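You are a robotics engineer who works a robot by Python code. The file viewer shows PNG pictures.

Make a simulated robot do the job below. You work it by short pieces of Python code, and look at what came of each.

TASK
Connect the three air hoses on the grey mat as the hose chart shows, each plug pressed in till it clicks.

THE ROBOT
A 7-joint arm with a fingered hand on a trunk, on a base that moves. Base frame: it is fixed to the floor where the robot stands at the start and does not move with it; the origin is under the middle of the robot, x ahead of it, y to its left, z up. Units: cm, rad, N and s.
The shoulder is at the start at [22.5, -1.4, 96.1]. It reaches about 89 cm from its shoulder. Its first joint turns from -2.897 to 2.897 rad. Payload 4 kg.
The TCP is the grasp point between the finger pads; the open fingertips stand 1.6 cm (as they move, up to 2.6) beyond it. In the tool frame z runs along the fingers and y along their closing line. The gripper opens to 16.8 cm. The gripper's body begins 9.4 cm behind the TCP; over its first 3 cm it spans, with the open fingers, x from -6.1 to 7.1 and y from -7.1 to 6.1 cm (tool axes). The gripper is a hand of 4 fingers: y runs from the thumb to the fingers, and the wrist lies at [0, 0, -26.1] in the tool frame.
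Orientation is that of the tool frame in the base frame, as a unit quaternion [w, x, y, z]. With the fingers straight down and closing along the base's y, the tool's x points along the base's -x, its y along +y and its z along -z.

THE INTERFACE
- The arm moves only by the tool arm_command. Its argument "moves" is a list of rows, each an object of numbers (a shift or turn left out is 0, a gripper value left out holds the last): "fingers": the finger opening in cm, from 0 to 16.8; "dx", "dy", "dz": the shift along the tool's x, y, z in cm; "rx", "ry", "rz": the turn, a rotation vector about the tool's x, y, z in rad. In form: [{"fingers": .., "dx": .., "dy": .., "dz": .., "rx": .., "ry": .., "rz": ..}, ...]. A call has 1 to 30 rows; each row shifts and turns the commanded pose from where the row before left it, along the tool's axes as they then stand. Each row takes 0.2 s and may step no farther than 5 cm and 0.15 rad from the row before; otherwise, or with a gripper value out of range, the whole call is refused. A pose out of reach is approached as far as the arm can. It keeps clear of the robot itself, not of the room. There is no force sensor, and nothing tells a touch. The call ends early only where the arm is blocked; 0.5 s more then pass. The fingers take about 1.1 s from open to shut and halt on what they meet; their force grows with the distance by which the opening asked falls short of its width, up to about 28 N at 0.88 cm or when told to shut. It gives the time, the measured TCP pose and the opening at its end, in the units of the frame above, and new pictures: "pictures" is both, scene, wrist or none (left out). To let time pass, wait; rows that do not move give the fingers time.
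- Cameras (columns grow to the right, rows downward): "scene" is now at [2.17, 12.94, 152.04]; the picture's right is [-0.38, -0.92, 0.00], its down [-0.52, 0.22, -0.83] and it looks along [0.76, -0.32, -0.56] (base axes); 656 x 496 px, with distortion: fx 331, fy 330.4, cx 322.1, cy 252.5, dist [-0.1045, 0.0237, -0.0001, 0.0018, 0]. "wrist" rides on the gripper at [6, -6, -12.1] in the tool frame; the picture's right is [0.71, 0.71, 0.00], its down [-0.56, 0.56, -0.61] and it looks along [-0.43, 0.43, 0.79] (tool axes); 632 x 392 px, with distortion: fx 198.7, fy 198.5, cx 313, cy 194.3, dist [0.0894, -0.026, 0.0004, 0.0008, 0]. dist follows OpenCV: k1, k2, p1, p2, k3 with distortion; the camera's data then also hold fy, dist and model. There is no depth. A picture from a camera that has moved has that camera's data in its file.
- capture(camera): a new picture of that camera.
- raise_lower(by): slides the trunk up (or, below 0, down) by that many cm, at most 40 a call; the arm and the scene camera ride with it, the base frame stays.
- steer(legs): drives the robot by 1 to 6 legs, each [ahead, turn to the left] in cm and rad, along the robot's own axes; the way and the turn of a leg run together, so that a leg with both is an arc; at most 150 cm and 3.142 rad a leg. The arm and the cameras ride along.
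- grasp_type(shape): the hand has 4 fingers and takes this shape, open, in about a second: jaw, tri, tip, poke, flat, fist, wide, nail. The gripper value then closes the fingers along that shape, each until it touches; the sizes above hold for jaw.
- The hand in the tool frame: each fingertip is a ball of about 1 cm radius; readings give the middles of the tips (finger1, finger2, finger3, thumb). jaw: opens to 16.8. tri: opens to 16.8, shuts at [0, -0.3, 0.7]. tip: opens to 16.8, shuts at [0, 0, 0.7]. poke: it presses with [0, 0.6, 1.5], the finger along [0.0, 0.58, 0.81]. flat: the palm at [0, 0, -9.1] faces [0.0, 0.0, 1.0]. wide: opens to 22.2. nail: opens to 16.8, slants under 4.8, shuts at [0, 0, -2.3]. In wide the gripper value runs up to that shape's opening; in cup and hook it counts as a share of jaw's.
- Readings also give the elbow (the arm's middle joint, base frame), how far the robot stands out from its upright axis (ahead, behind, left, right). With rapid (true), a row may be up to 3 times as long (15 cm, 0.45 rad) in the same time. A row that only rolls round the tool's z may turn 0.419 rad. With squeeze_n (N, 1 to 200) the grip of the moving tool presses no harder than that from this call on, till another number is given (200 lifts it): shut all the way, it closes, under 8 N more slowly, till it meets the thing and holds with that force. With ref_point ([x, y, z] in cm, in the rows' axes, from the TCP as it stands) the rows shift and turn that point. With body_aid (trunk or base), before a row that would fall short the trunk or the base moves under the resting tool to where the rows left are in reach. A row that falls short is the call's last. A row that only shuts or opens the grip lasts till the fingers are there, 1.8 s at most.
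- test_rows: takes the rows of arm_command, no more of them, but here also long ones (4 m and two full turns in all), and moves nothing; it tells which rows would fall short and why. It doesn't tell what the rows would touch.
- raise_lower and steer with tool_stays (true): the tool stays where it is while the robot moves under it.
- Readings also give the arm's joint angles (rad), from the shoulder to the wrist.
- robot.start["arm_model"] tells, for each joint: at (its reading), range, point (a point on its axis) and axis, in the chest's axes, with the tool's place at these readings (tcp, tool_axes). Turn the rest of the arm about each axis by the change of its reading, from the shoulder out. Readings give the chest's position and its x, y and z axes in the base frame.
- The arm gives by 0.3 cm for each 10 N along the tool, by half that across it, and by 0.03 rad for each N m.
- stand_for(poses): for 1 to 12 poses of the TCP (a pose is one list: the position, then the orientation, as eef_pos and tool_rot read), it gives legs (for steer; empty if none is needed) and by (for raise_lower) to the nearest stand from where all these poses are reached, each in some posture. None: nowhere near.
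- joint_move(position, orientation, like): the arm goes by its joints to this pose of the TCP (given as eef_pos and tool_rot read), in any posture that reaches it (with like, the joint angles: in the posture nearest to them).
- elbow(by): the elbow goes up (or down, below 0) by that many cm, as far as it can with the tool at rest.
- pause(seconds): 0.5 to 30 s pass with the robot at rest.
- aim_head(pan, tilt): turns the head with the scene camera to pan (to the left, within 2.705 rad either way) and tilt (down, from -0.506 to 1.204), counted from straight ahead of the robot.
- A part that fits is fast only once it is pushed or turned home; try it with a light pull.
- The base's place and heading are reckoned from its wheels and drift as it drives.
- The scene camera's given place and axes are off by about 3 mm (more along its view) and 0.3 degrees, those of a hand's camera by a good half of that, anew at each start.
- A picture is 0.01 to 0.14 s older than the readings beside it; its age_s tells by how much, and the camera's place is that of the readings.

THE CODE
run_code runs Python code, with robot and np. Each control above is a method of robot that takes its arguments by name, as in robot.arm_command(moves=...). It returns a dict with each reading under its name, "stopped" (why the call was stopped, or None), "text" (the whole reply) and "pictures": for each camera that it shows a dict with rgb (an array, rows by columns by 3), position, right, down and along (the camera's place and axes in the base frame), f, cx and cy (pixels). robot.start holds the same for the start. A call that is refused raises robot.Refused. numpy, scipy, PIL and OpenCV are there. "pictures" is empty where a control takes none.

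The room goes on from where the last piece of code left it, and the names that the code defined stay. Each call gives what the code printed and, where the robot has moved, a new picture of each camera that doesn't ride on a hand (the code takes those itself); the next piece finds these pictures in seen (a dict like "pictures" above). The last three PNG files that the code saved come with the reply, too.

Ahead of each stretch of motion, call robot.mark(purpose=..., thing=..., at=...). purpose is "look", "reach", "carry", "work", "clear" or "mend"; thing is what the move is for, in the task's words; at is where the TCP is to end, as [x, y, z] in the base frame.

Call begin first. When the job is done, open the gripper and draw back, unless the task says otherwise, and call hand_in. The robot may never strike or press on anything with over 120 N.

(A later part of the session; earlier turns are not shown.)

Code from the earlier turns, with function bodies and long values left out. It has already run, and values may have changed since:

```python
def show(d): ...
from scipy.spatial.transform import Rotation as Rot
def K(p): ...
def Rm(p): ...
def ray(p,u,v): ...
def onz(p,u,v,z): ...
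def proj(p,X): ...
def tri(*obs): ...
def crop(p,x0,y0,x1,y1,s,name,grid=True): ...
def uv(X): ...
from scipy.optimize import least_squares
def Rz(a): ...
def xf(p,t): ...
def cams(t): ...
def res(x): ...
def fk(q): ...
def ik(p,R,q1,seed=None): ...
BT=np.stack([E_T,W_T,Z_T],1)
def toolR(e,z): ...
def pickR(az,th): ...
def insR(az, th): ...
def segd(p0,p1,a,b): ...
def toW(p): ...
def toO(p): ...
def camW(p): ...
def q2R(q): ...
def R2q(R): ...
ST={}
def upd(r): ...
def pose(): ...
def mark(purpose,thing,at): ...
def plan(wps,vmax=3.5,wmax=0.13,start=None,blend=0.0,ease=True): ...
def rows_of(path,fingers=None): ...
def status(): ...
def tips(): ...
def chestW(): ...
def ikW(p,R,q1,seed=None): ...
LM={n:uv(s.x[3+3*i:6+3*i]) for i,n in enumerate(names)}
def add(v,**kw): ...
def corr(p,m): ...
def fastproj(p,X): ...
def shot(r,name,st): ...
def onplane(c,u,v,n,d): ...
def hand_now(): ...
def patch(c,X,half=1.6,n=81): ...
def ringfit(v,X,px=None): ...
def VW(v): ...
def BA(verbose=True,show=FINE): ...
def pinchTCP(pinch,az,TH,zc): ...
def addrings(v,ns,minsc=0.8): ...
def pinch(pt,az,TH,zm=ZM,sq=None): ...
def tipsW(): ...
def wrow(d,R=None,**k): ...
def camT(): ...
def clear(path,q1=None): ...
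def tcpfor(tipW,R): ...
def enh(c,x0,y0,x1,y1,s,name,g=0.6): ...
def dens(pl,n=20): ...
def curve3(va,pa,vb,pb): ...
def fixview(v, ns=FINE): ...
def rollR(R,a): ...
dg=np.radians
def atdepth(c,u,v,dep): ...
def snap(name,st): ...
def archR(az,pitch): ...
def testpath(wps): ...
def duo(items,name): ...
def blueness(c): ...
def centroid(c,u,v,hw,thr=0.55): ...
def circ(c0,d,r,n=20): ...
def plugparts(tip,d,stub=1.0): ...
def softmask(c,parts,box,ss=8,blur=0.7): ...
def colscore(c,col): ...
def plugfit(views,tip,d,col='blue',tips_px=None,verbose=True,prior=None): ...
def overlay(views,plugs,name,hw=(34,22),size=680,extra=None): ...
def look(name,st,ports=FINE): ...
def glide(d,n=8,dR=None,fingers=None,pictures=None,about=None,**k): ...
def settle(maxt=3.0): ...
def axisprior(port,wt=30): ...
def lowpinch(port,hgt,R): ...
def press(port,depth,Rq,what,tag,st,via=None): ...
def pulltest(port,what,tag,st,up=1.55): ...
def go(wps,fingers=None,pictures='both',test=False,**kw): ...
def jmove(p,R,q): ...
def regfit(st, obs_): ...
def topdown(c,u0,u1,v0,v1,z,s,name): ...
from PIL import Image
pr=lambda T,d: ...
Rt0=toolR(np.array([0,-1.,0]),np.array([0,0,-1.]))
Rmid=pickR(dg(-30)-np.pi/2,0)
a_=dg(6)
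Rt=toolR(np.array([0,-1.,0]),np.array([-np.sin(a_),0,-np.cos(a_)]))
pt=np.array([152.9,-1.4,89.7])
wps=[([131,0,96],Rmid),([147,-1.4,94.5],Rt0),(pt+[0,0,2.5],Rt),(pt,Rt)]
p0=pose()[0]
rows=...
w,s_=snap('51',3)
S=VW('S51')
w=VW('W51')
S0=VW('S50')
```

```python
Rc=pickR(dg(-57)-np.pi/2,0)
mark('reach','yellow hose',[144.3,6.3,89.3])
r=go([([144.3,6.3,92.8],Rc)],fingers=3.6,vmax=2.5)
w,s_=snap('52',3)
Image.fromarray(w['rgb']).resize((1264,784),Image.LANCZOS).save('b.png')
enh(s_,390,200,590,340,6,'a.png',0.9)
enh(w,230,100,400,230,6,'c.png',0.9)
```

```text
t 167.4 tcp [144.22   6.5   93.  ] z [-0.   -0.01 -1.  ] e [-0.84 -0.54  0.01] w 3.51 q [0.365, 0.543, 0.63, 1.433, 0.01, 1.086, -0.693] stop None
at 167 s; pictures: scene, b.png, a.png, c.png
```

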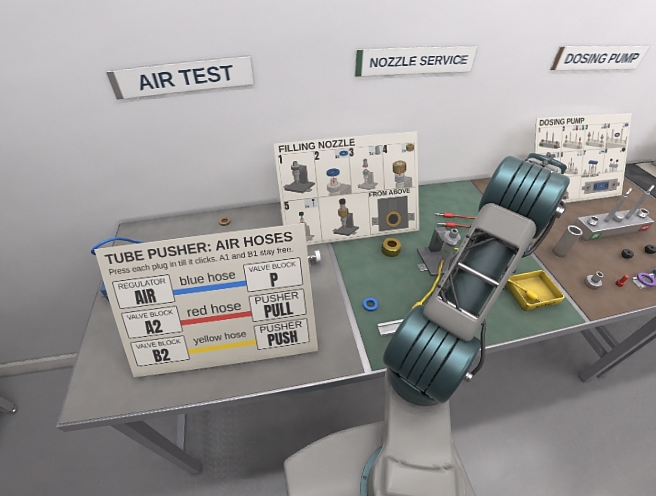

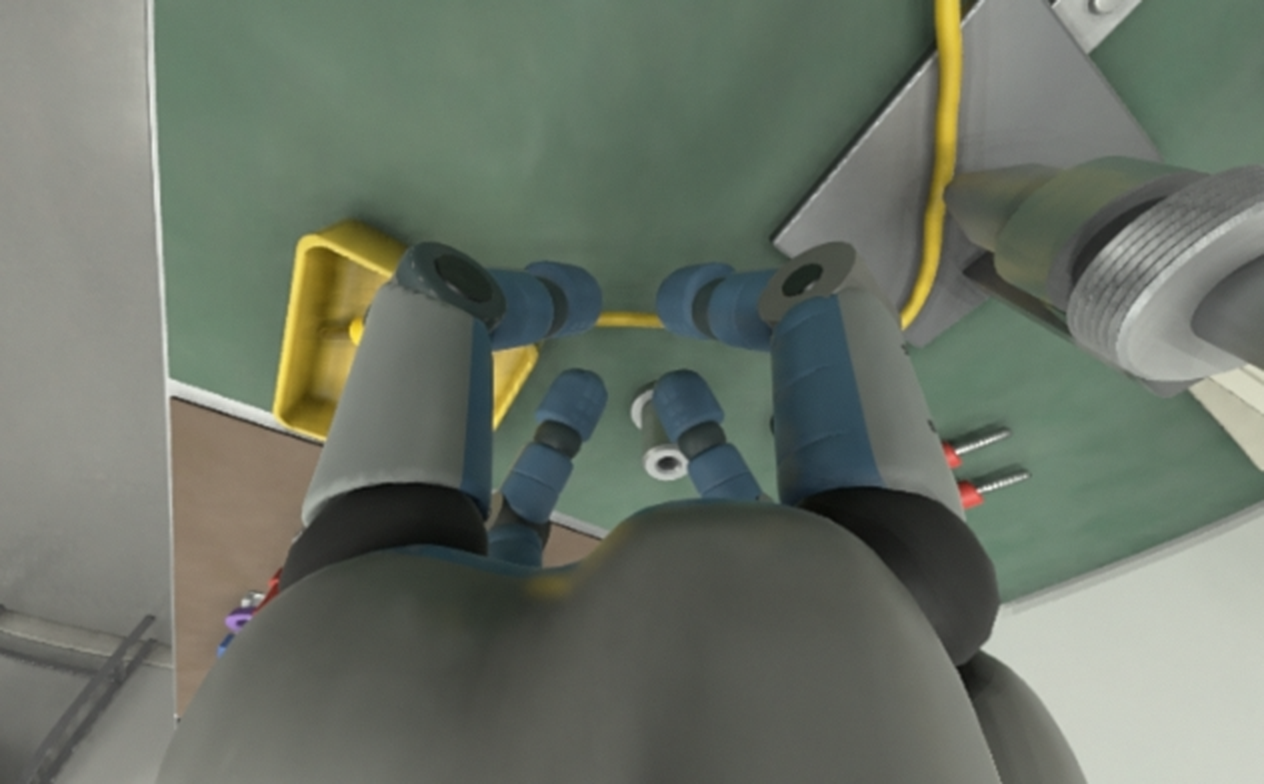

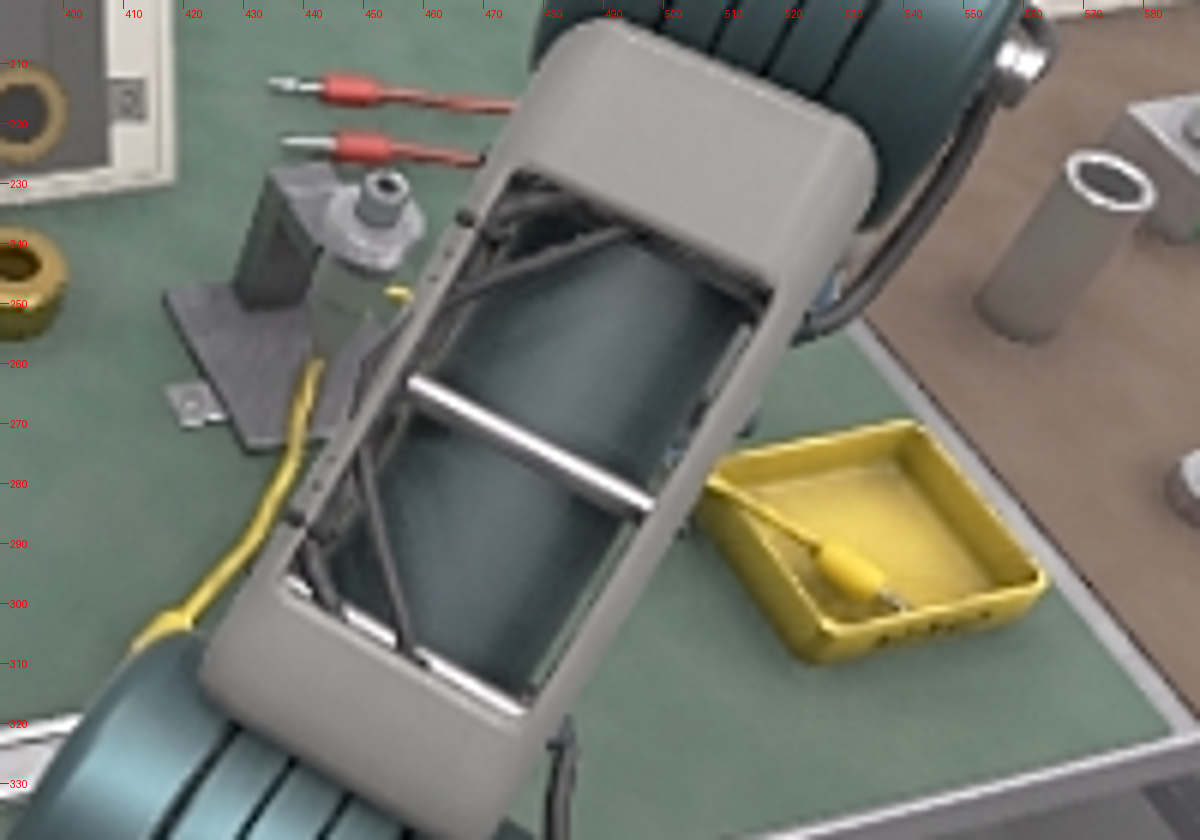

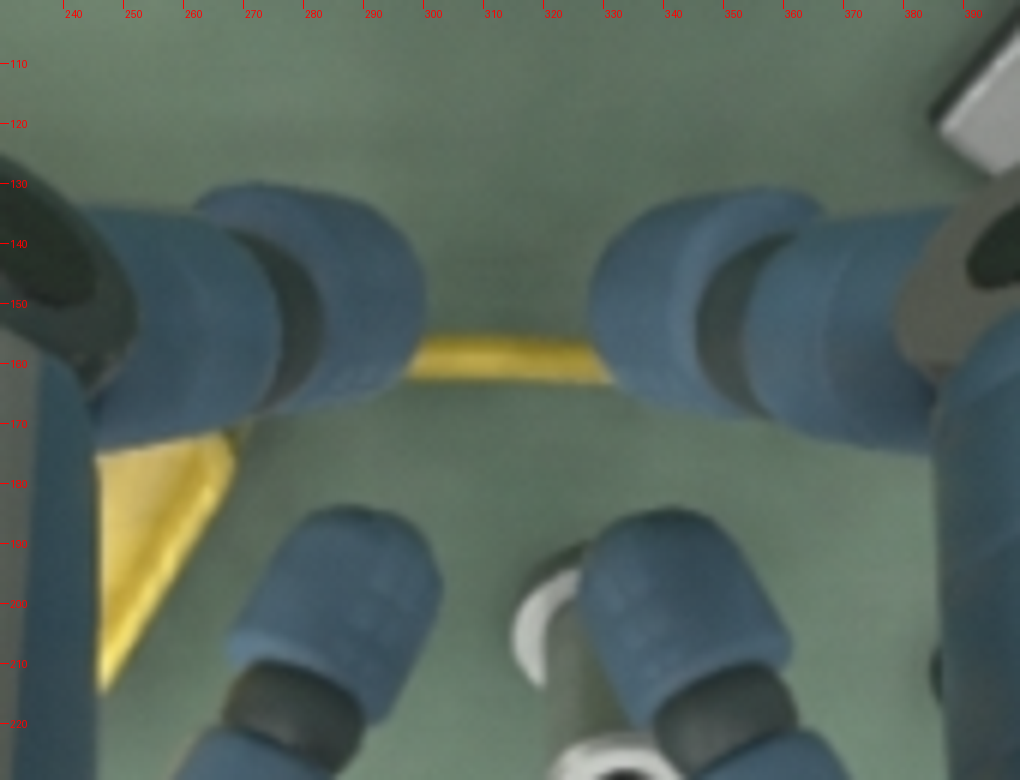

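```python
w2=VW('W52');w1=VW('W51')
for z in(90.2,89.7,89.2,88.7,88.2):
    A=onz(w2,300,159.3,z);B=onz(w2,329,160.2,z)
    qa=fastproj(w1,np.array([A,B]))
    print(z,A,B,qa.round(1), 'w1 line: at u=330 v=175.6; u=340 v=184.5')
sc=colscore(w2,'yellow');print(sc[152:168,310:318].mean(1).round(2))
sc=colscore(w1,'yellow')
for u in(305,315,325,335,339):
    col=sc[150:190,u];col=np.clip(col-np.median(col),0,None);i=col.argmax();sl=slice(max(0,i-5),i+6);print(u,150+(np.arange(40)[sl]*col[sl]).sum()/col[sl].sum())
```

```text
90.2 [144.35   5.12  90.2 ] [143.09   7.22  90.2 ] [[337.3 179.9]
 [350.2 192.5]] w1 line: at u=330 v=175.6; u=340 v=184.5
89.7 [144.59   5.23  89.7 ] [143.3   7.4  89.7] [[334.9 178.5]
 [348.1 191.4]] w1 line: at u=330 v=175.6; u=340 v=184.5
89.2 [144.84   5.34  89.2 ] [143.5    7.58  89.2 ] [[332.7 177.3]
 [346.1 190.3]] w1 line: at u=330 v=175.6; u=340 v=184.5
88.7 [145.08   5.45  88.7 ] [143.7    7.76  88.7 ] [[330.5 176. ]
 [344.1 189.3]] w1 line: at u=330 v=175.6; u=340 v=184.5
88.2 [145.32   5.55  88.2 ] [143.9    7.93  88.2 ] [[328.4 174.9]
 [342.2 188.3]] w1 line: at u=330 v=175.6; u=340 v=184.5
[0.05 0.06 0.12 0.26 0.45 0.6  0.65 0.6  0.6  0.57 0.46 0.31 0.15 0.07
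 0.05 0.05]
305 158.34342613505893
315 165.60456715609453
325 172.90940774497489
335 181.11297578546507
339 184.30295303401962
at 167 s; pictures: none, as the robot has not moved
```

```python
p0=pose()[0]
glide([0.05,-0.05,89.0-p0[2]],n=4)
w,s_=snap('53',3)
enh(w,230,110,400,240,6,'c.png',0.9)
sc=colscore(w,'yellow')
rowsv=[]
for u in(285,300,315,330,345):
    col=sc[165:195,u];col=np.clip(col-np.median(col),0,None);i=col.argmax();sl=slice(max(0,i-6),i+7);v_=165+(np.arange(30)[sl]*col[sl]).sum()/col[sl].sum();print(u,v_,col[sl].sum()/np.sort(col)[-4:].mean())
    rowsv.append(v_)
for z in(90.2,89.7,89.2,88.7,88.2):
    A=onz(w2,314,159.6,z);print(z,A,fastproj(w,A))
```

```text
t 168.7 tcp [144.28   6.32  88.91] z [-0.   -0.01 -1.  ] e [-0.84 -0.54  0.01] w 3.51 q [0.363, 0.55, 0.698, 1.471, 0.007, 0.979, -0.696] stop None
285 186.22826747947397 8.351455029640547
300 185.53049063868423 8.365966522530412
315 185.57889051827507 8.372699226855396
330 185.70116266870025 7.708341445661872
345 185.8214043958693 8.040785723842117
90.2 [143.73   6.13  90.2 ] [[317.46 187.63]]
89.7 [143.96   6.27  89.7 ] [[317.29 186.52]]
89.2 [144.18   6.41  89.2 ] [[317.14 185.5 ]]
88.7 [144.4    6.55  88.7 ] [[317.   184.55]]
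88.2 [144.62   6.69  88.2 ] [[316.87 183.67]]
at 169 s; pictures: scene, c.png
```

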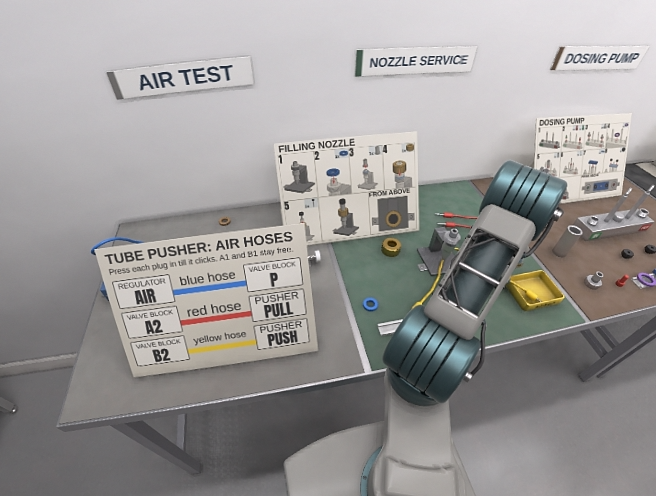

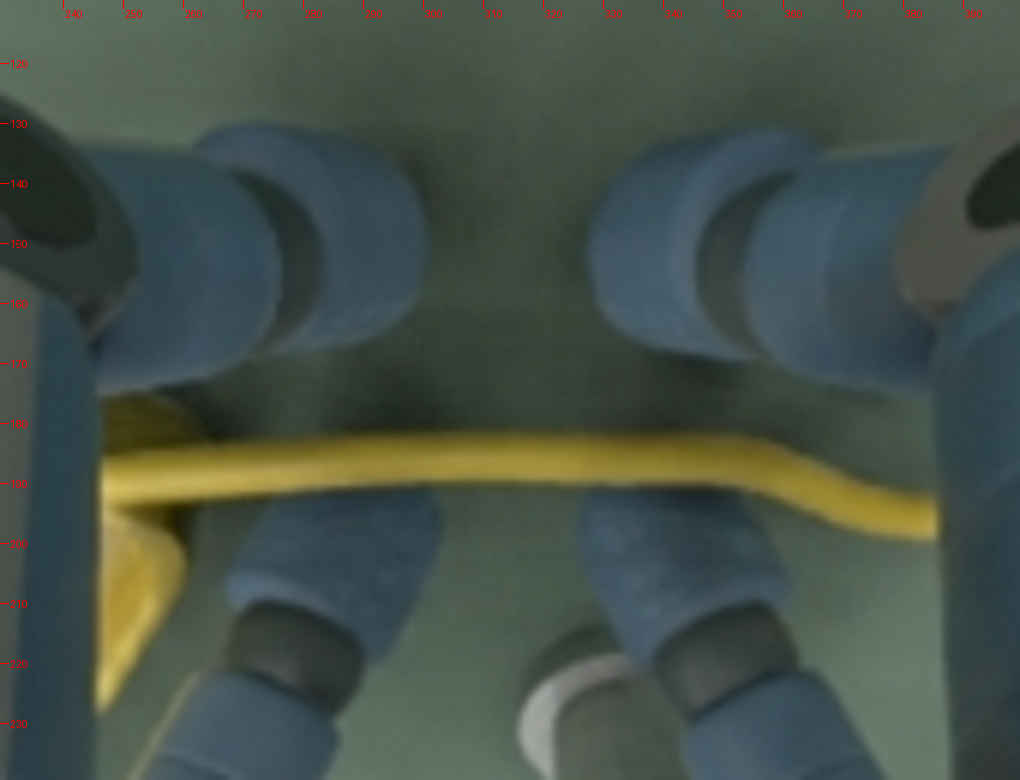

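```python
upd(robot.arm_command(moves=[wrow([0,0,0.55]),{'fingers':0}],squeeze_n=8));status();print(tips())
w,s_=snap('54',3)
enh(w,230,110,400,240,6,'c.png',0.9)
print(fastproj(w,pose()[0]+np.array([[0,0,-0.65],[0,0,-0.3],[0,0,0]])))
```

```text
t 170.3 tcp [144.34   6.48  89.38] z [-0.   -0.01 -1.  ] e [-0.84 -0.54  0.01] w 0.0 q [0.363, 0.55, 0.688, 1.468, 0.007, 0.991, -0.696] stop None
[[ 0.95  0.93  0.96]
 [-0.97  0.98  0.92]
 [-0.83 -0.95  0.93]
 [ 0.77 -0.71  1.02]]
[[315.99 179.48]
 [316.02 181.97]
 [316.04 184.18]]
at 170 s; pictures: scene, c.png
```

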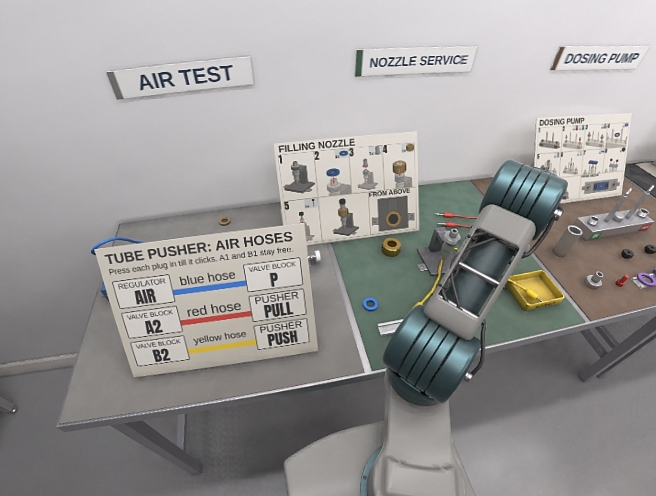

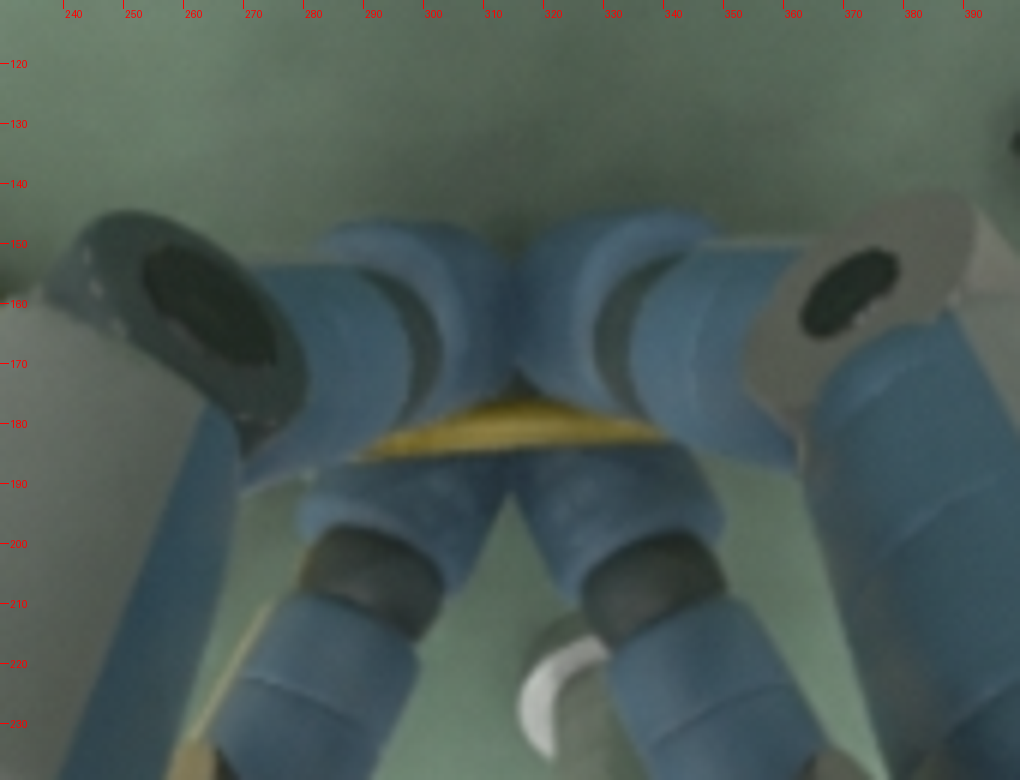

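```python
def marchR(az,pitch):
    z=np.array([np.cos(az)*np.cos(pitch),np.sin(az)*np.cos(pitch),-np.sin(pitch)]);e=np.array([-np.sin(az),np.cos(az),0.])
    return toolR(e,z)
print((marchR(dg(20),dg(45))@BT).T)
wps=[([146.5,3.0,95],Rc),([147.5,-0.5,104],marchR(dg(123),dg(88))),([135,-2.5,117],marchR(dg(90),dg(70))),([118,-0.5,130],marchR(dg(40),dg(52))),([107.5,-3,138],marchR(dg(20.5),dg(45)))]
testpath(wps)
P=plan(wps,vmax=4,blend=3);print(len(P))
print(robot.test_rows(moves=rows_of(P)[:30])['text'])
for q1 in(-0.5,0,0.4,1.0):
    print(q1);clear([(np.array(p,float),R) for p,R in wps],q1)
print(robot.start['arm_model'])
```

```text
[[-0.34  0.94 -0.  ]
 [ 0.66  0.24  0.71]
 [ 0.66  0.24 -0.71]]
would fall short: row 5 (row 5: the arm can't take that pose from this posture; short by 12.3 cm and 0.332 rad; no clear posture reaches the last pose from here; it does with the base 10.0 cm ahead and 0.0 to the left; it does with the tool turned by [0.14, 0.175, 0.14] rad about the base axes; with body_aid the robot looks for a place from which the rows are in reach)

23
would fall short: row 22 (row 22: joint 6 at its end (1 is at the shoulder); short by 1.4 cm and 0.035 rad; no clear posture reaches the last pose from here; it does with the base 10.0 cm ahead and 0.0 to the left; it does with the tool turned by [0.14, 0.175, 0.14] rad about the base axes; with body_aid the robot looks for a place from which the rows are in reach)
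fingertips at the last pose, as now bent (base frame): [[87.5, -51.5, 137.9], [87.4, -53.4, 138.0], [86.1, -53.2, 136.7], [86.3, -51.6, 136.7]]
-0.5
no ik [146.5   3.   95. ]
no ik [147.5  -0.5 104. ]
no ik [135.   -2.5 117. ]
no ik [118.   -0.5 130. ]
no ik [107.5  -3.  138. ]
0
[146.5   3.   95. ] q [ 0.    1.09  0.79  1.08  0.    1.27 -0.87] J5 [140.2   -0.37 123.33] J6 [146.5    2.99 121.08] rear [0.48 0.31 0.82]
no ik [147.5  -0.5 104. ]
no ik [135.   -2.5 117. ]
no ik [118.   -0.5 130. ]
no ik [107.5  -3.  138. ]
0.4
[146.5   3.   95. ] q [ 0.4   0.6   0.58  1.45  0.    1.12 -0.78] J5 [140.88  -0.72 124.36] J6 [146.5    2.99 121.08] rear [0.48 0.31 0.82]
[147.5  -0.5 104. ] q [ 0.4   0.73  0.47  1.3  -0.18  1.38 -0.73] J5 [142.09  -5.63 131.51] J6 [148.    -1.27 130.07] rear [0.5  0.29 0.82]
no ik [135.   -2.5 117. ]
no ik [118.   -0.5 130. ]
no ik [107.5  -3.  138. ]
1.0
[146.5   3.   95. ] q [ 1.   -0.23  0.51  1.56  0.    1.08 -0.56] J5 [141.93  -1.76 124.63] J6 [146.5    2.99 121.08] rear [0.48 0.31 0.82]
[147.5  -0.5 104. ] q [ 1.   -0.1   0.35  1.47 -0.14  1.31 -0.55] J5 [143.06  -6.58 131.92] J6 [148.    -1.27 130.07] rear [0.5  0.29 0.82]
[135.   -2.5 117. ] q [ 1.    0.14 -0.13  1.65 -1.25  1.24  0.92] J5 [135.92 -18.85 141.4 ] J6 [134.99 -11.42 141.51] rear [ 0.57 -0.28  0.77]
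no ik [118.   -0.5 130. ]
no ik [107.5  -3.  138. ]
{'at': [0.08587, -1.24041, -0.17279, 1.37986, 0.0, 1.93452, -0.41626], 'range': [[-2.86234, 2.86234], [-2.35619, 2.35619], [-1.46608, 2.05949], [0.03491, 2.56563], [-1.46608, 1.46608], [-2.00713, 2.00713], [-3.00197, 3.00197]], 'point': [[6.0, -0.01, -15.97], [22.54, -1.43, -7.97], [22.54, -1.43, 0.01], [22.15, -2.32, 26.46], [29.62, 14.59, 37.35], [32.45, 20.99, 40.01], [32.45, 20.99, 33.01]], 'axis': [[0.0, 0.0001, -1.0], [0.0, 0.0001, -1.0], [-0.9146, 0.4043, 0.0], [-0.9146, 0.4043, 0.0], [0.1438, 0.3254, -0.9346], [-0.9146, 0.4043, 0.0], [0.0, 0.0001, -1.0]], 'slides': [False, False, False, False, False, False, False], 'tcp': [32.45, 21.0, 13.93], 'tool_axes': [[-1.0, -0.0001, 0.0], [-0.0001, 1.0, 0.0001], [0.0, 0.0001, -1.0]]}
at 170 s; pictures: scene
```

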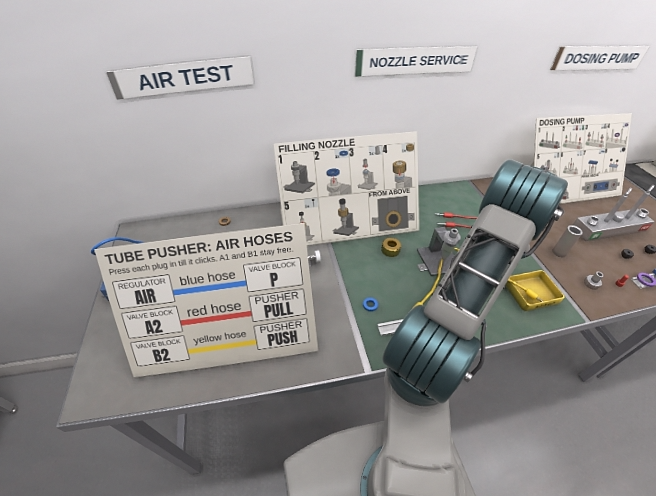

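```python
RNG=np.array(robot.start['arm_model']['range'])
print([np.shape(x) for x in fk(np.array(ST['joint angles']))])
def ik7(pc,Rc_,seed,wq=0.02,qref=None):
    qref=np.array(seed if qref is None else qref,float)
    def f(q):
        p,R,_=fk(q)[:3]
        m=np.minimum(q-RNG[:,0],RNG[:,1]-q)
        return np.r_[(p-pc),30*Rot.from_matrix(R@Rc_.T).as_rotvec(),wq*(q-qref),0.6*np.clip(0.3-m,0,None)]
    s=least_squares(f,np.clip(seed,RNG[:,0]+.01,RNG[:,1]-.01),bounds=(RNG[:,0],RNG[:,1]));q=s.x
    err=np.linalg.norm(s.fun[:6]);return q,err,np.minimum(q-RNG[:,0],RNG[:,1]-q).min()
def chestAt(u,v,h,z=110.4): return np.array([u,v,z]),Rz(dg(h))
def ikAt(ch,p,R,seeds=None):
    o,Rb=ch;best=None
    for sd in seeds or [[0,0,-0.2,1.5,0,1,1],[-0.8,1.5,-0.2,1.5,0,1,1],[0.8,-1.5,-0.2,1.5,0,1,1],[-1,1,-0.2,1.5,0.8,1,0],[0,0,-0.2,1.5,0,1.8,1.5]]:
        q,e,m=ik7(Rb.T@(np.array(p,float)-o),Rb.T@R,np.array(sd,float))
        sc=e*5-min(m,0.3)
        if best is None or sc<best[0]: best=(sc,q,e,m)
    return best[1:]
print(chestW())
che=chestAt(4.4,5.2,49)
for hd in(-40,-20,0,15):
  for pit in(25,35,45):
    R=marchR(dg(hd),dg(pit));tp=LM['B2']+[0,0,0]-7*np.array([np.cos(dg(hd)),np.sin(dg(hd)),0]);tp[2]=136
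    q,e,m=ikAt(che,tp,R);print('B2',hd,pit,q.round(2),round(e,2),round(m,2))
for hd in(-20,0,20,35):
  for pit in(15,25,35):
    R=marchR(dg(hd),dg(pit));tp=np.array([42,31,136.])-7*np.array([np.cos(dg(hd)),np.sin(dg(hd)),0])
    q,e,m=ikAt(che,tp,R);print('carry',hd,pit,q.round(2),round(e,2),round(m,2))
```

```text
[(3,), (3, 3), (7, 3)]
(array([102.99, -42.99, 110.33]), array([[-0.01, -1.  ,  0.  ],
       [ 1.  , -0.01,  0.  ],
       [ 0.  ,  0.  ,  1.  ]]))
B2 -40 25 [-0.49  0.73  0.38  0.77  1.47  0.49  0.35] 1.75 0.0
B2 -40 35 [-0.39  0.68  0.31  0.81  1.47  0.65  0.32] 4.33 0.0
B2 -40 45 [-0.14  0.94  0.46  0.25 -1.21  2.01  2.51] 4.13 0.0
B2 -20 25 [-0.61  1.14 -0.02  1.33  0.77  0.63  0.59] 0.0 0.7
B2 -20 35 [-0.43  0.91  0.14  0.91  1.14  0.93  0.21] 0.0 0.33
B2 -20 45 [-0.2   1.16  0.36  0.36 -1.13  1.76  2.08] 0.0 0.25
B2 0 25 [ 0.28  0.4  -0.6   1.83  0.22  0.77  0.71] 0.0 0.74
B2 0 35 [ 0.26  0.49 -0.44  1.58  0.18  1.04  0.7 ] 0.0 0.96
B2 0 45 [ 0.23  0.62 -0.25  1.29  0.02  1.32  0.77] 0.0 0.68
B2 15 25 [ 0.91 -0.1  -0.64  1.85 -0.28  0.79  0.89] 0.0 0.72
B2 15 35 [ 0.91 -0.08 -0.48  1.59 -0.4   1.05  1.  ] 0.0 0.96
B2 15 45 [ 0.97 -0.27 -0.29  1.31 -0.33  1.33  1.03] 0.0 0.68
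carry -20 15 [-0.27  2.07 -1.31  1.82 -1.27  0.97  1.83] 0.0 0.16
carry -20 25 [-0.37  2.17 -1.1   1.66 -1.47  1.    1.96] 1.32 0.0
carry -20 35 [-1.34  1.87  0.25  0.48 -1.47  2.01  2.69] 3.84 0.0
carry 0 15 [-1.57  1.4  -0.44  1.87  1.06  0.33  0.66] 0.0 0.4
carry 0 25 [-1.52  1.41 -0.35  1.62  1.11  0.59  0.48] 0.0 0.35
carry 0 35 [-0.18  1.22 -0.9   1.61 -1.    1.39  1.67] 0.0 0.47
carry 20 15 [-0.73  0.51 -1.13  2.07  0.97  0.69  0.26] 0.0 0.34
carry 20 25 [-0.65  0.56 -0.96  1.84  1.03  0.93  0.14] 0.0 0.44
carry 20 35 [ 0.06  0.47 -1.02  1.74 -0.16  1.46  0.94] 0.0 0.44
carry 35 15 [ 1.2  -0.18 -1.22  1.98 -1.17  0.75  1.56] 0.0 0.24
carry 35 25 [-0.29  0.07 -1.08  1.75  1.17  1.11 -0.13] 0.0 0.3
carry 35 35 [ 0.36 -0.11 -1.04  1.74 -0.01  1.48  0.79] 0.0 0.42
at 170 s; pictures: none, as the robot has not moved
```

```python
def tiltR(R0,az,a):
    ax=np.array([np.sin(az),-np.cos(az),0.]);return Rot.from_rotvec(ax*a).as_matrix()@R0
def vertR(az): return marchR(az,np.pi/2)
Rcar=marchR(dg(61.5),dg(30));pcar=np.array([111.8,1.4,137.])
wps=[([146.5,3.0,95],Rc),([147.5,-0.5,104],tiltR(vertR(dg(118)),dg(45),dg(10))),([135,-2,117],tiltR(vertR(dg(95)),dg(55),dg(32))),([119,-2,129],tiltR(vertR(dg(70)),dg(60),dg(52))),(pcar,Rcar)]
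print([R[:,2].round(2) for p,R in wps])
P=plan(wps,vmax=4,blend=3);print(len(P))
print(robot.test_rows(moves=rows_of(P)[:30])['text'])
q=np.array(ST['joint angles']);o,Rb=chestW()
for p,R in P[::2]+[P[-1]]:
    q,e,m=ik7(Rb.T@(p-o),Rb.T@R,q);print(p,q.round(2),round(e,2),round(m,2))
```

```text
[array([ 0.,  0., -1.]), array([ 0.12,  0.12, -0.98]), array([ 0.3 ,  0.43, -0.85]), array([ 0.39,  0.68, -0.62]), array([ 0.41,  0.76, -0.5 ])]
19
every row is in reach
fingertips at the last pose, as now bent (base frame): [[92.5, -48.8, 137.3], [93.6, -50.4, 137.4], [92.8, -50.8, 135.8], [91.8, -49.4, 135.8]]
[144.34   6.48  89.38] [ 0.37  0.55  0.69  1.46  0.01  1.   -0.7 ] 0.0 1.01
[145.8    3.99  93.64] [ 0.39  0.58  0.59  1.48 -0.    1.07 -0.74] 0.0 0.94
[145.49   1.41 100.46] [ 0.37  0.7   0.34  1.62 -0.11  1.06 -0.67] 0.0 0.95
[143.23  -0.44 106.86] [ 0.37  0.82  0.09  1.76 -0.3   1.05 -0.48] 0.0 0.81
[138.83  -1.44 112.77] [ 0.38  0.93 -0.2   1.91 -0.57  1.03 -0.18] 0.0 0.66
[132.95  -1.81 118.07] [ 0.45  1.03 -0.48  2.01 -0.98  1.01  0.26] 0.0 0.48
[126.86  -1.91 123.12] [-0.45  2.12 -0.18  1.66 -1.23  0.87  0.52] 0.0 0.23
[120.88  -1.24 128.17] [-0.71  2.36 -0.24  1.6  -1.33  0.78  0.84] 0.02 0.0
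[115.1   -0.16 133.33] [-0.92  2.36 -0.36  1.58 -1.15  0.78  1.08] 0.97 0.0
[111.8   1.4 137. ] [-1.27  2.34 -0.3   1.47 -0.76  0.84  1.1 ] 0.01 0.02
[111.8   1.4 137. ] [-1.27  2.34 -0.3   1.47 -0.76  0.84  1.1 ] 0.01 0.02
at 170 s; pictures: scene
```

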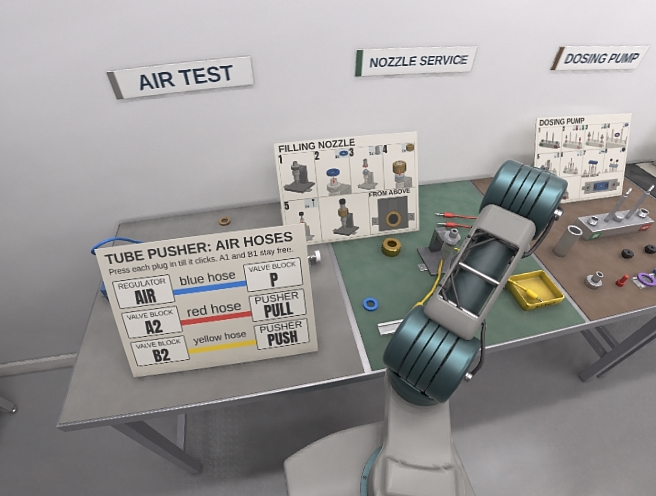

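```python
Rcar=marchR(dg(55.5),dg(30));pcar=np.array([114.5,11,138.])
wps=[([146.5,2.5,95],Rc),([147.5,-1.5,104],tiltR(vertR(dg(118)),dg(40),dg(10))),([137,-1,117],tiltR(vertR(dg(98)),dg(45),dg(28))),([125,3,131],tiltR(vertR(dg(70)),dg(50),dg(48))),(pcar,Rcar)]
P=plan(wps,vmax=4,blend=3);print(len(P))
print(robot.test_rows(moves=rows_of(P)[:30])['text'])
q=np.array(ST['joint angles']);o,Rb=chestW()
for p,R in P[::2]+[P[-1]]:
    q,e,m=ik7(Rb.T@(p-o),Rb.T@R,q);print(p,q.round(2),round(e,2),round(m,2))
```

```text
20
every row is in reach
fingertips at the last pose, as now bent (base frame): [[99.3, -41.5, 138.4], [100.2, -43.1, 138.4], [99.4, -43.4, 136.8], [98.6, -42.0, 136.9]]
[144.34   6.48  89.38] [ 0.37  0.55  0.69  1.46  0.01  1.   -0.7 ] 0.0 1.01
[145.73   3.8   93.34] [ 0.39  0.58  0.59  1.49  0.    1.06 -0.75] 0.0 0.95
[145.71   1.12  99.93] [ 0.37  0.69  0.36  1.61 -0.06  1.06 -0.71] 0.0 0.95
[144.05  -0.57 106.29] [ 0.35  0.79  0.13  1.72 -0.18  1.07 -0.57] 0.0 0.85
[140.52  -0.93 112.47] [ 0.33  0.86 -0.12  1.82 -0.35  1.07 -0.32] 0.0 0.75
[135.76  -0.14 118.34] [ 0.34  0.88 -0.35  1.88 -0.55  1.09  0.04] 0.0 0.69
[130.87   1.18 124.03] [ 0.39  0.77 -0.54  1.87 -0.67  1.12  0.44] 0.0 0.69
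[125.83   3.51 129.11] [ 0.26  0.73 -0.63  1.81 -0.57  1.13  0.7 ] 0.0 0.76
[120.69   6.38 133.76] [-0.14  0.98 -0.58  1.71 -0.33  1.08  0.76] 0.0 0.86
[115.72  10.07 137.19] [-0.61  1.11 -0.39  1.54  0.17  0.96  0.67] 0.0 1.02
[114.5  11.  138. ] [-0.7   1.12 -0.34  1.49  0.28  0.93  0.66] 0.0 1.07
at 170 s; pictures: scene
```

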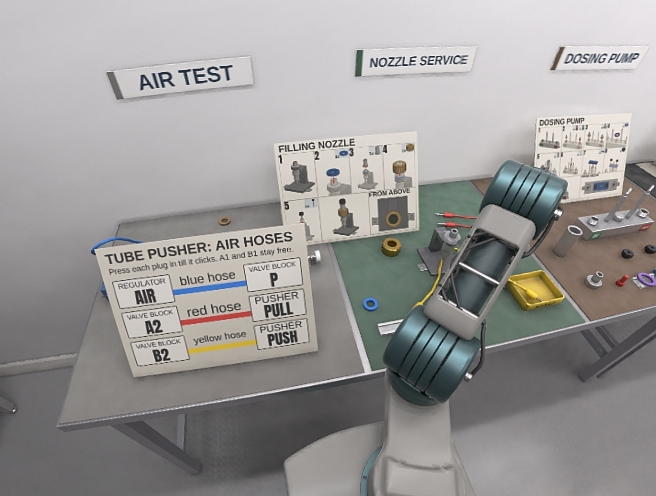

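```python
rowsL=rows_of(plan(wps,vmax=3.4,blend=3));print(len(rowsL))
mark('carry','yellow hose',pcar)
upd(robot.arm_command(moves=rowsL[:9]));status();print(tips())
w,s_=snap('55',3)
Image.fromarray(w['rgb']).resize((1264,784),Image.LANCZOS).save('b.png')
enh(s_,380,140,600,340,5,'a.png',0.9)
```

```text
22
t 172.7 tcp [140.85  -1.39 111.9 ] z [ 0.25  0.26 -0.93] e [-0.92 -0.23 -0.31] w 0.0 q [0.291, 0.923, -0.091, 1.812, -0.332, 1.065, -0.377] stop None
[[ 0.83  0.76  0.75]
 [-0.82  0.91  0.8 ]
 [-0.76 -0.79  0.77]
 [ 0.6  -0.67  0.76]]
at 173 s; pictures: scene, b.png, a.png
```

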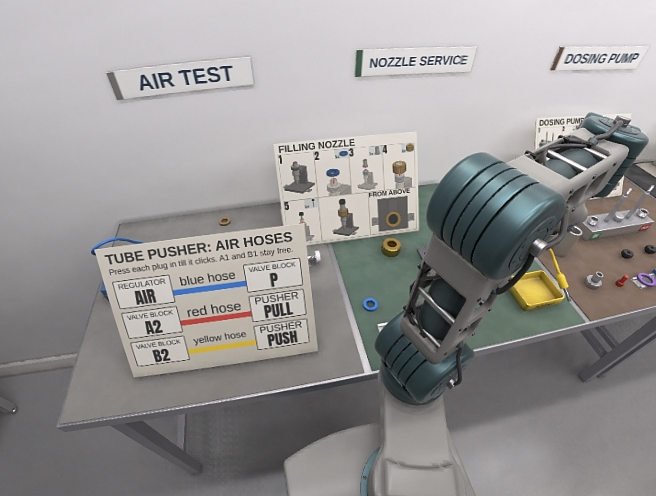

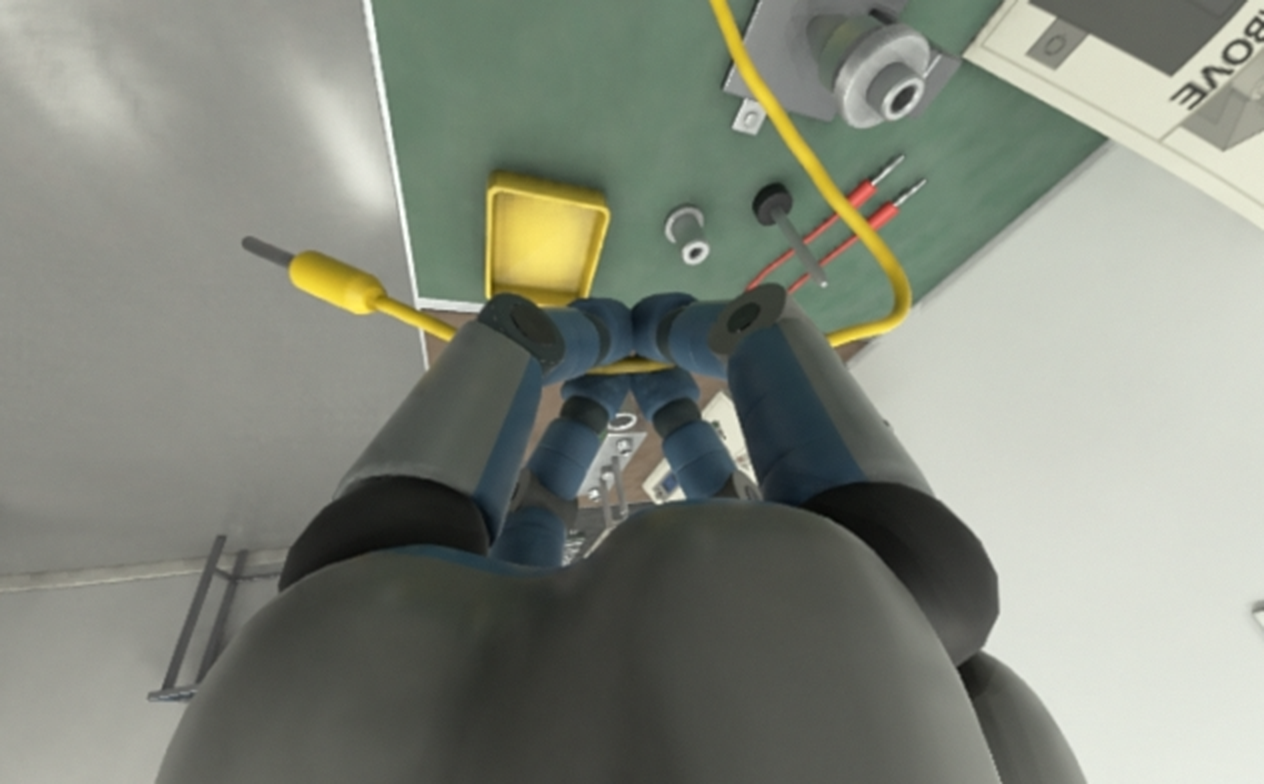

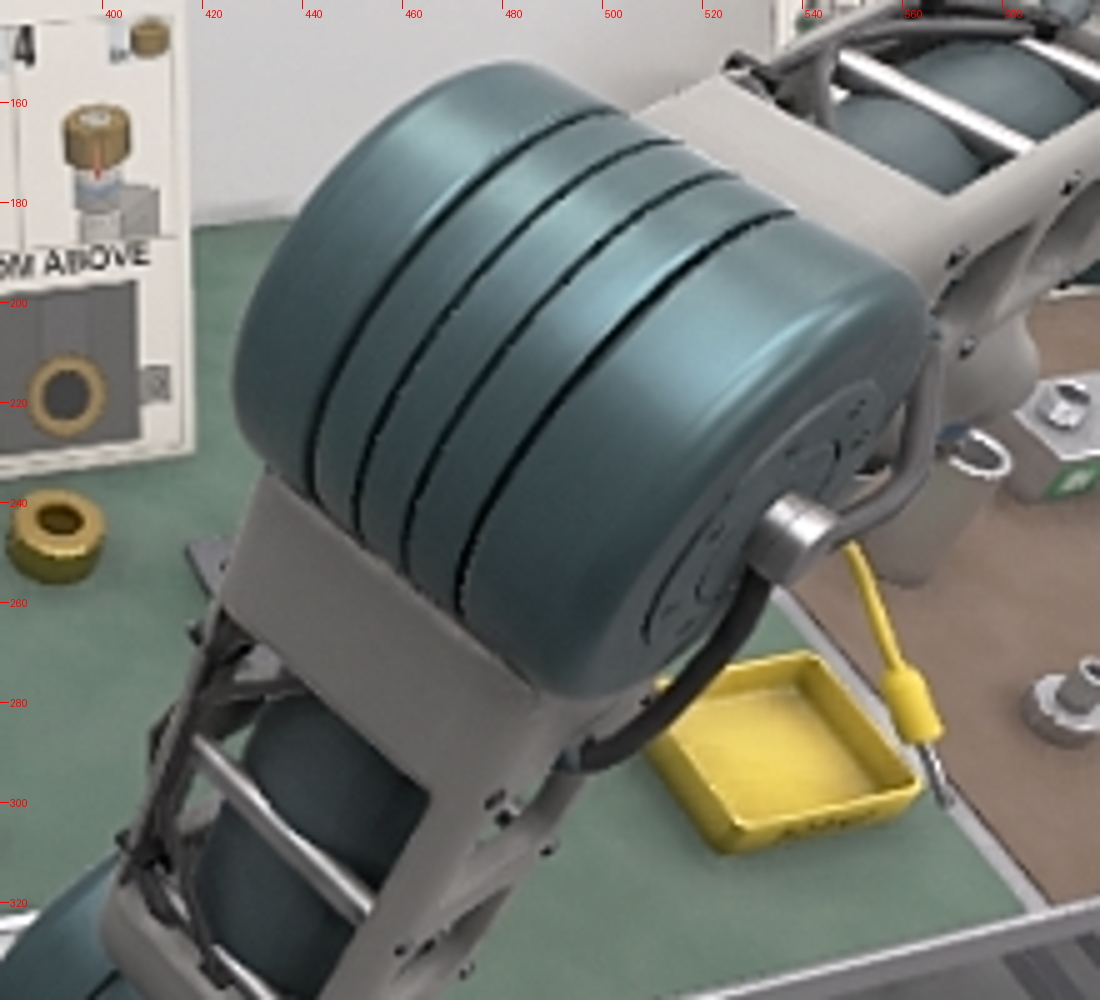

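```python
upd(robot.arm_command(moves=rowsL[9:]));status();print(tips())
w,s_=snap('56',3)
Image.fromarray(w['rgb']).resize((1264,784),Image.LANCZOS).save('b.png')
Image.fromarray(s_['rgb']).resize((1312,992),Image.LANCZOS).save('a.png')
```

```text
t 177.2 tcp [114.25  10.54 137.95] z [ 0.48  0.72 -0.5 ] e [-0.83  0.56  0.  ] w 0.0 q [-0.778, 1.264, -0.319, 1.485, 0.173, 0.923, 0.71] stop None
[[ 0.83  0.76  0.75]
 [-0.82  0.91  0.8 ]
 [-0.76 -0.79  0.77]
 [ 0.6  -0.67  0.76]]
at 177 s; pictures: scene, b.png, a.png
```

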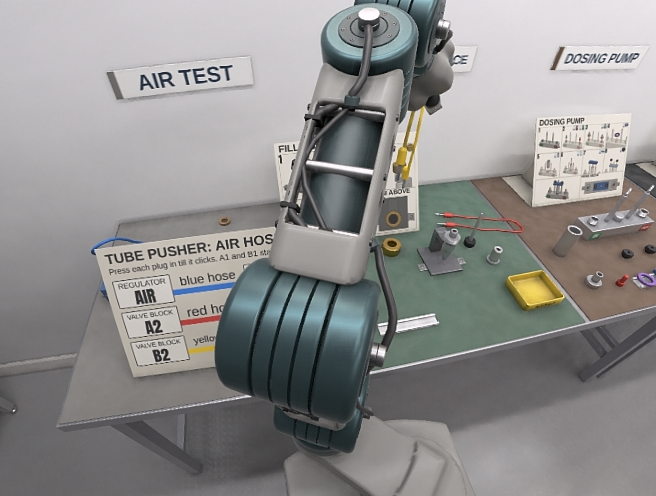

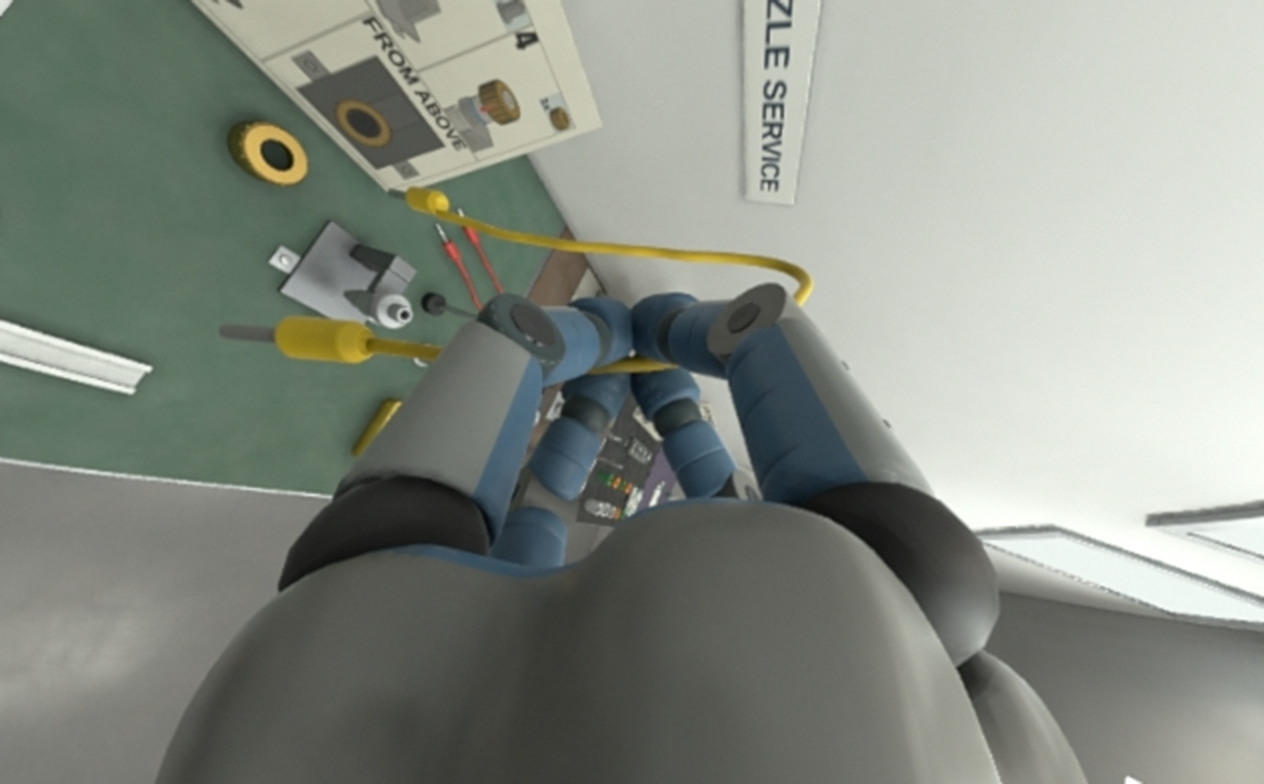

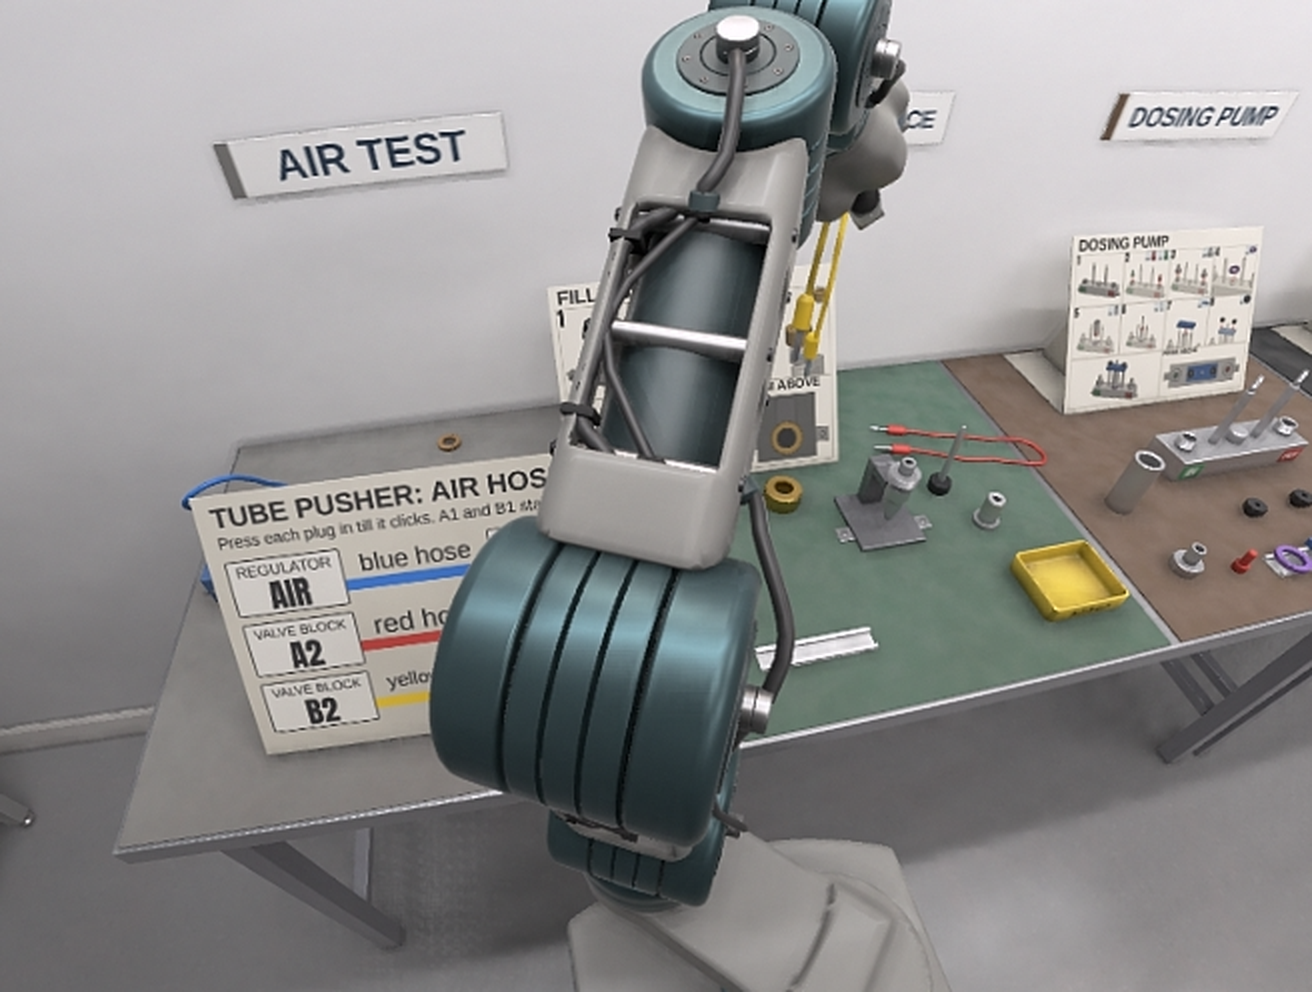

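```python
w,s_=VW('W56'),VW('S56')
enh(s_,380,100,440,200,9,'a.png',0.9)
print('long',tri((w,213,100),(s_,406,172)),tri((w,196,96.5),(s_,404,185)))
print('short',tri((w,161,170),(s_,402,156)),tri((w,112,166),(s_,397.5,180)))
X,_=tri((w,196,96.5),(s_,404,186));B,_=tri((w,213,100),(s_,406,172))
TL,dL=plugfit([w,s_],X,X-B,col='yellow')
X,_=tri((w,111,166),(s_,397.5,181));B,_=tri((w,161,170),(s_,402,156))
TS,dS=plugfit([w,s_],X,X-B,col='yellow')
overlay([w,s_],[(TL,dL)],'b.png',(30,26));overlay([w,s_],[(TS,dS)],'c.png',(50,26))
p,R=pose();print(TL-p,TS-p)
```

```text
long (array([119.29,  19.07, 115.24]), [0.21, 0.21]) (array([119.31,  18.99, 111.68]), [0.3, 0.3])
short (array([111.52,   6.62, 127.2 ]), [0.16, 0.16]) (array([110.89,   5.37, 123.13]), [0.15, 0.15])
tip [118.51  18.96 111.11] dir [-0.16 -0.02 -0.99] lean 9.3
tip [110.47   5.36 123.03] dir [-0.25 -0.31 -0.92] lean 23.8
[  4.26   8.42 -26.84] [ -3.78  -5.17 -14.92]
at 177 s; pictures: a.png, b.png, c.png
```

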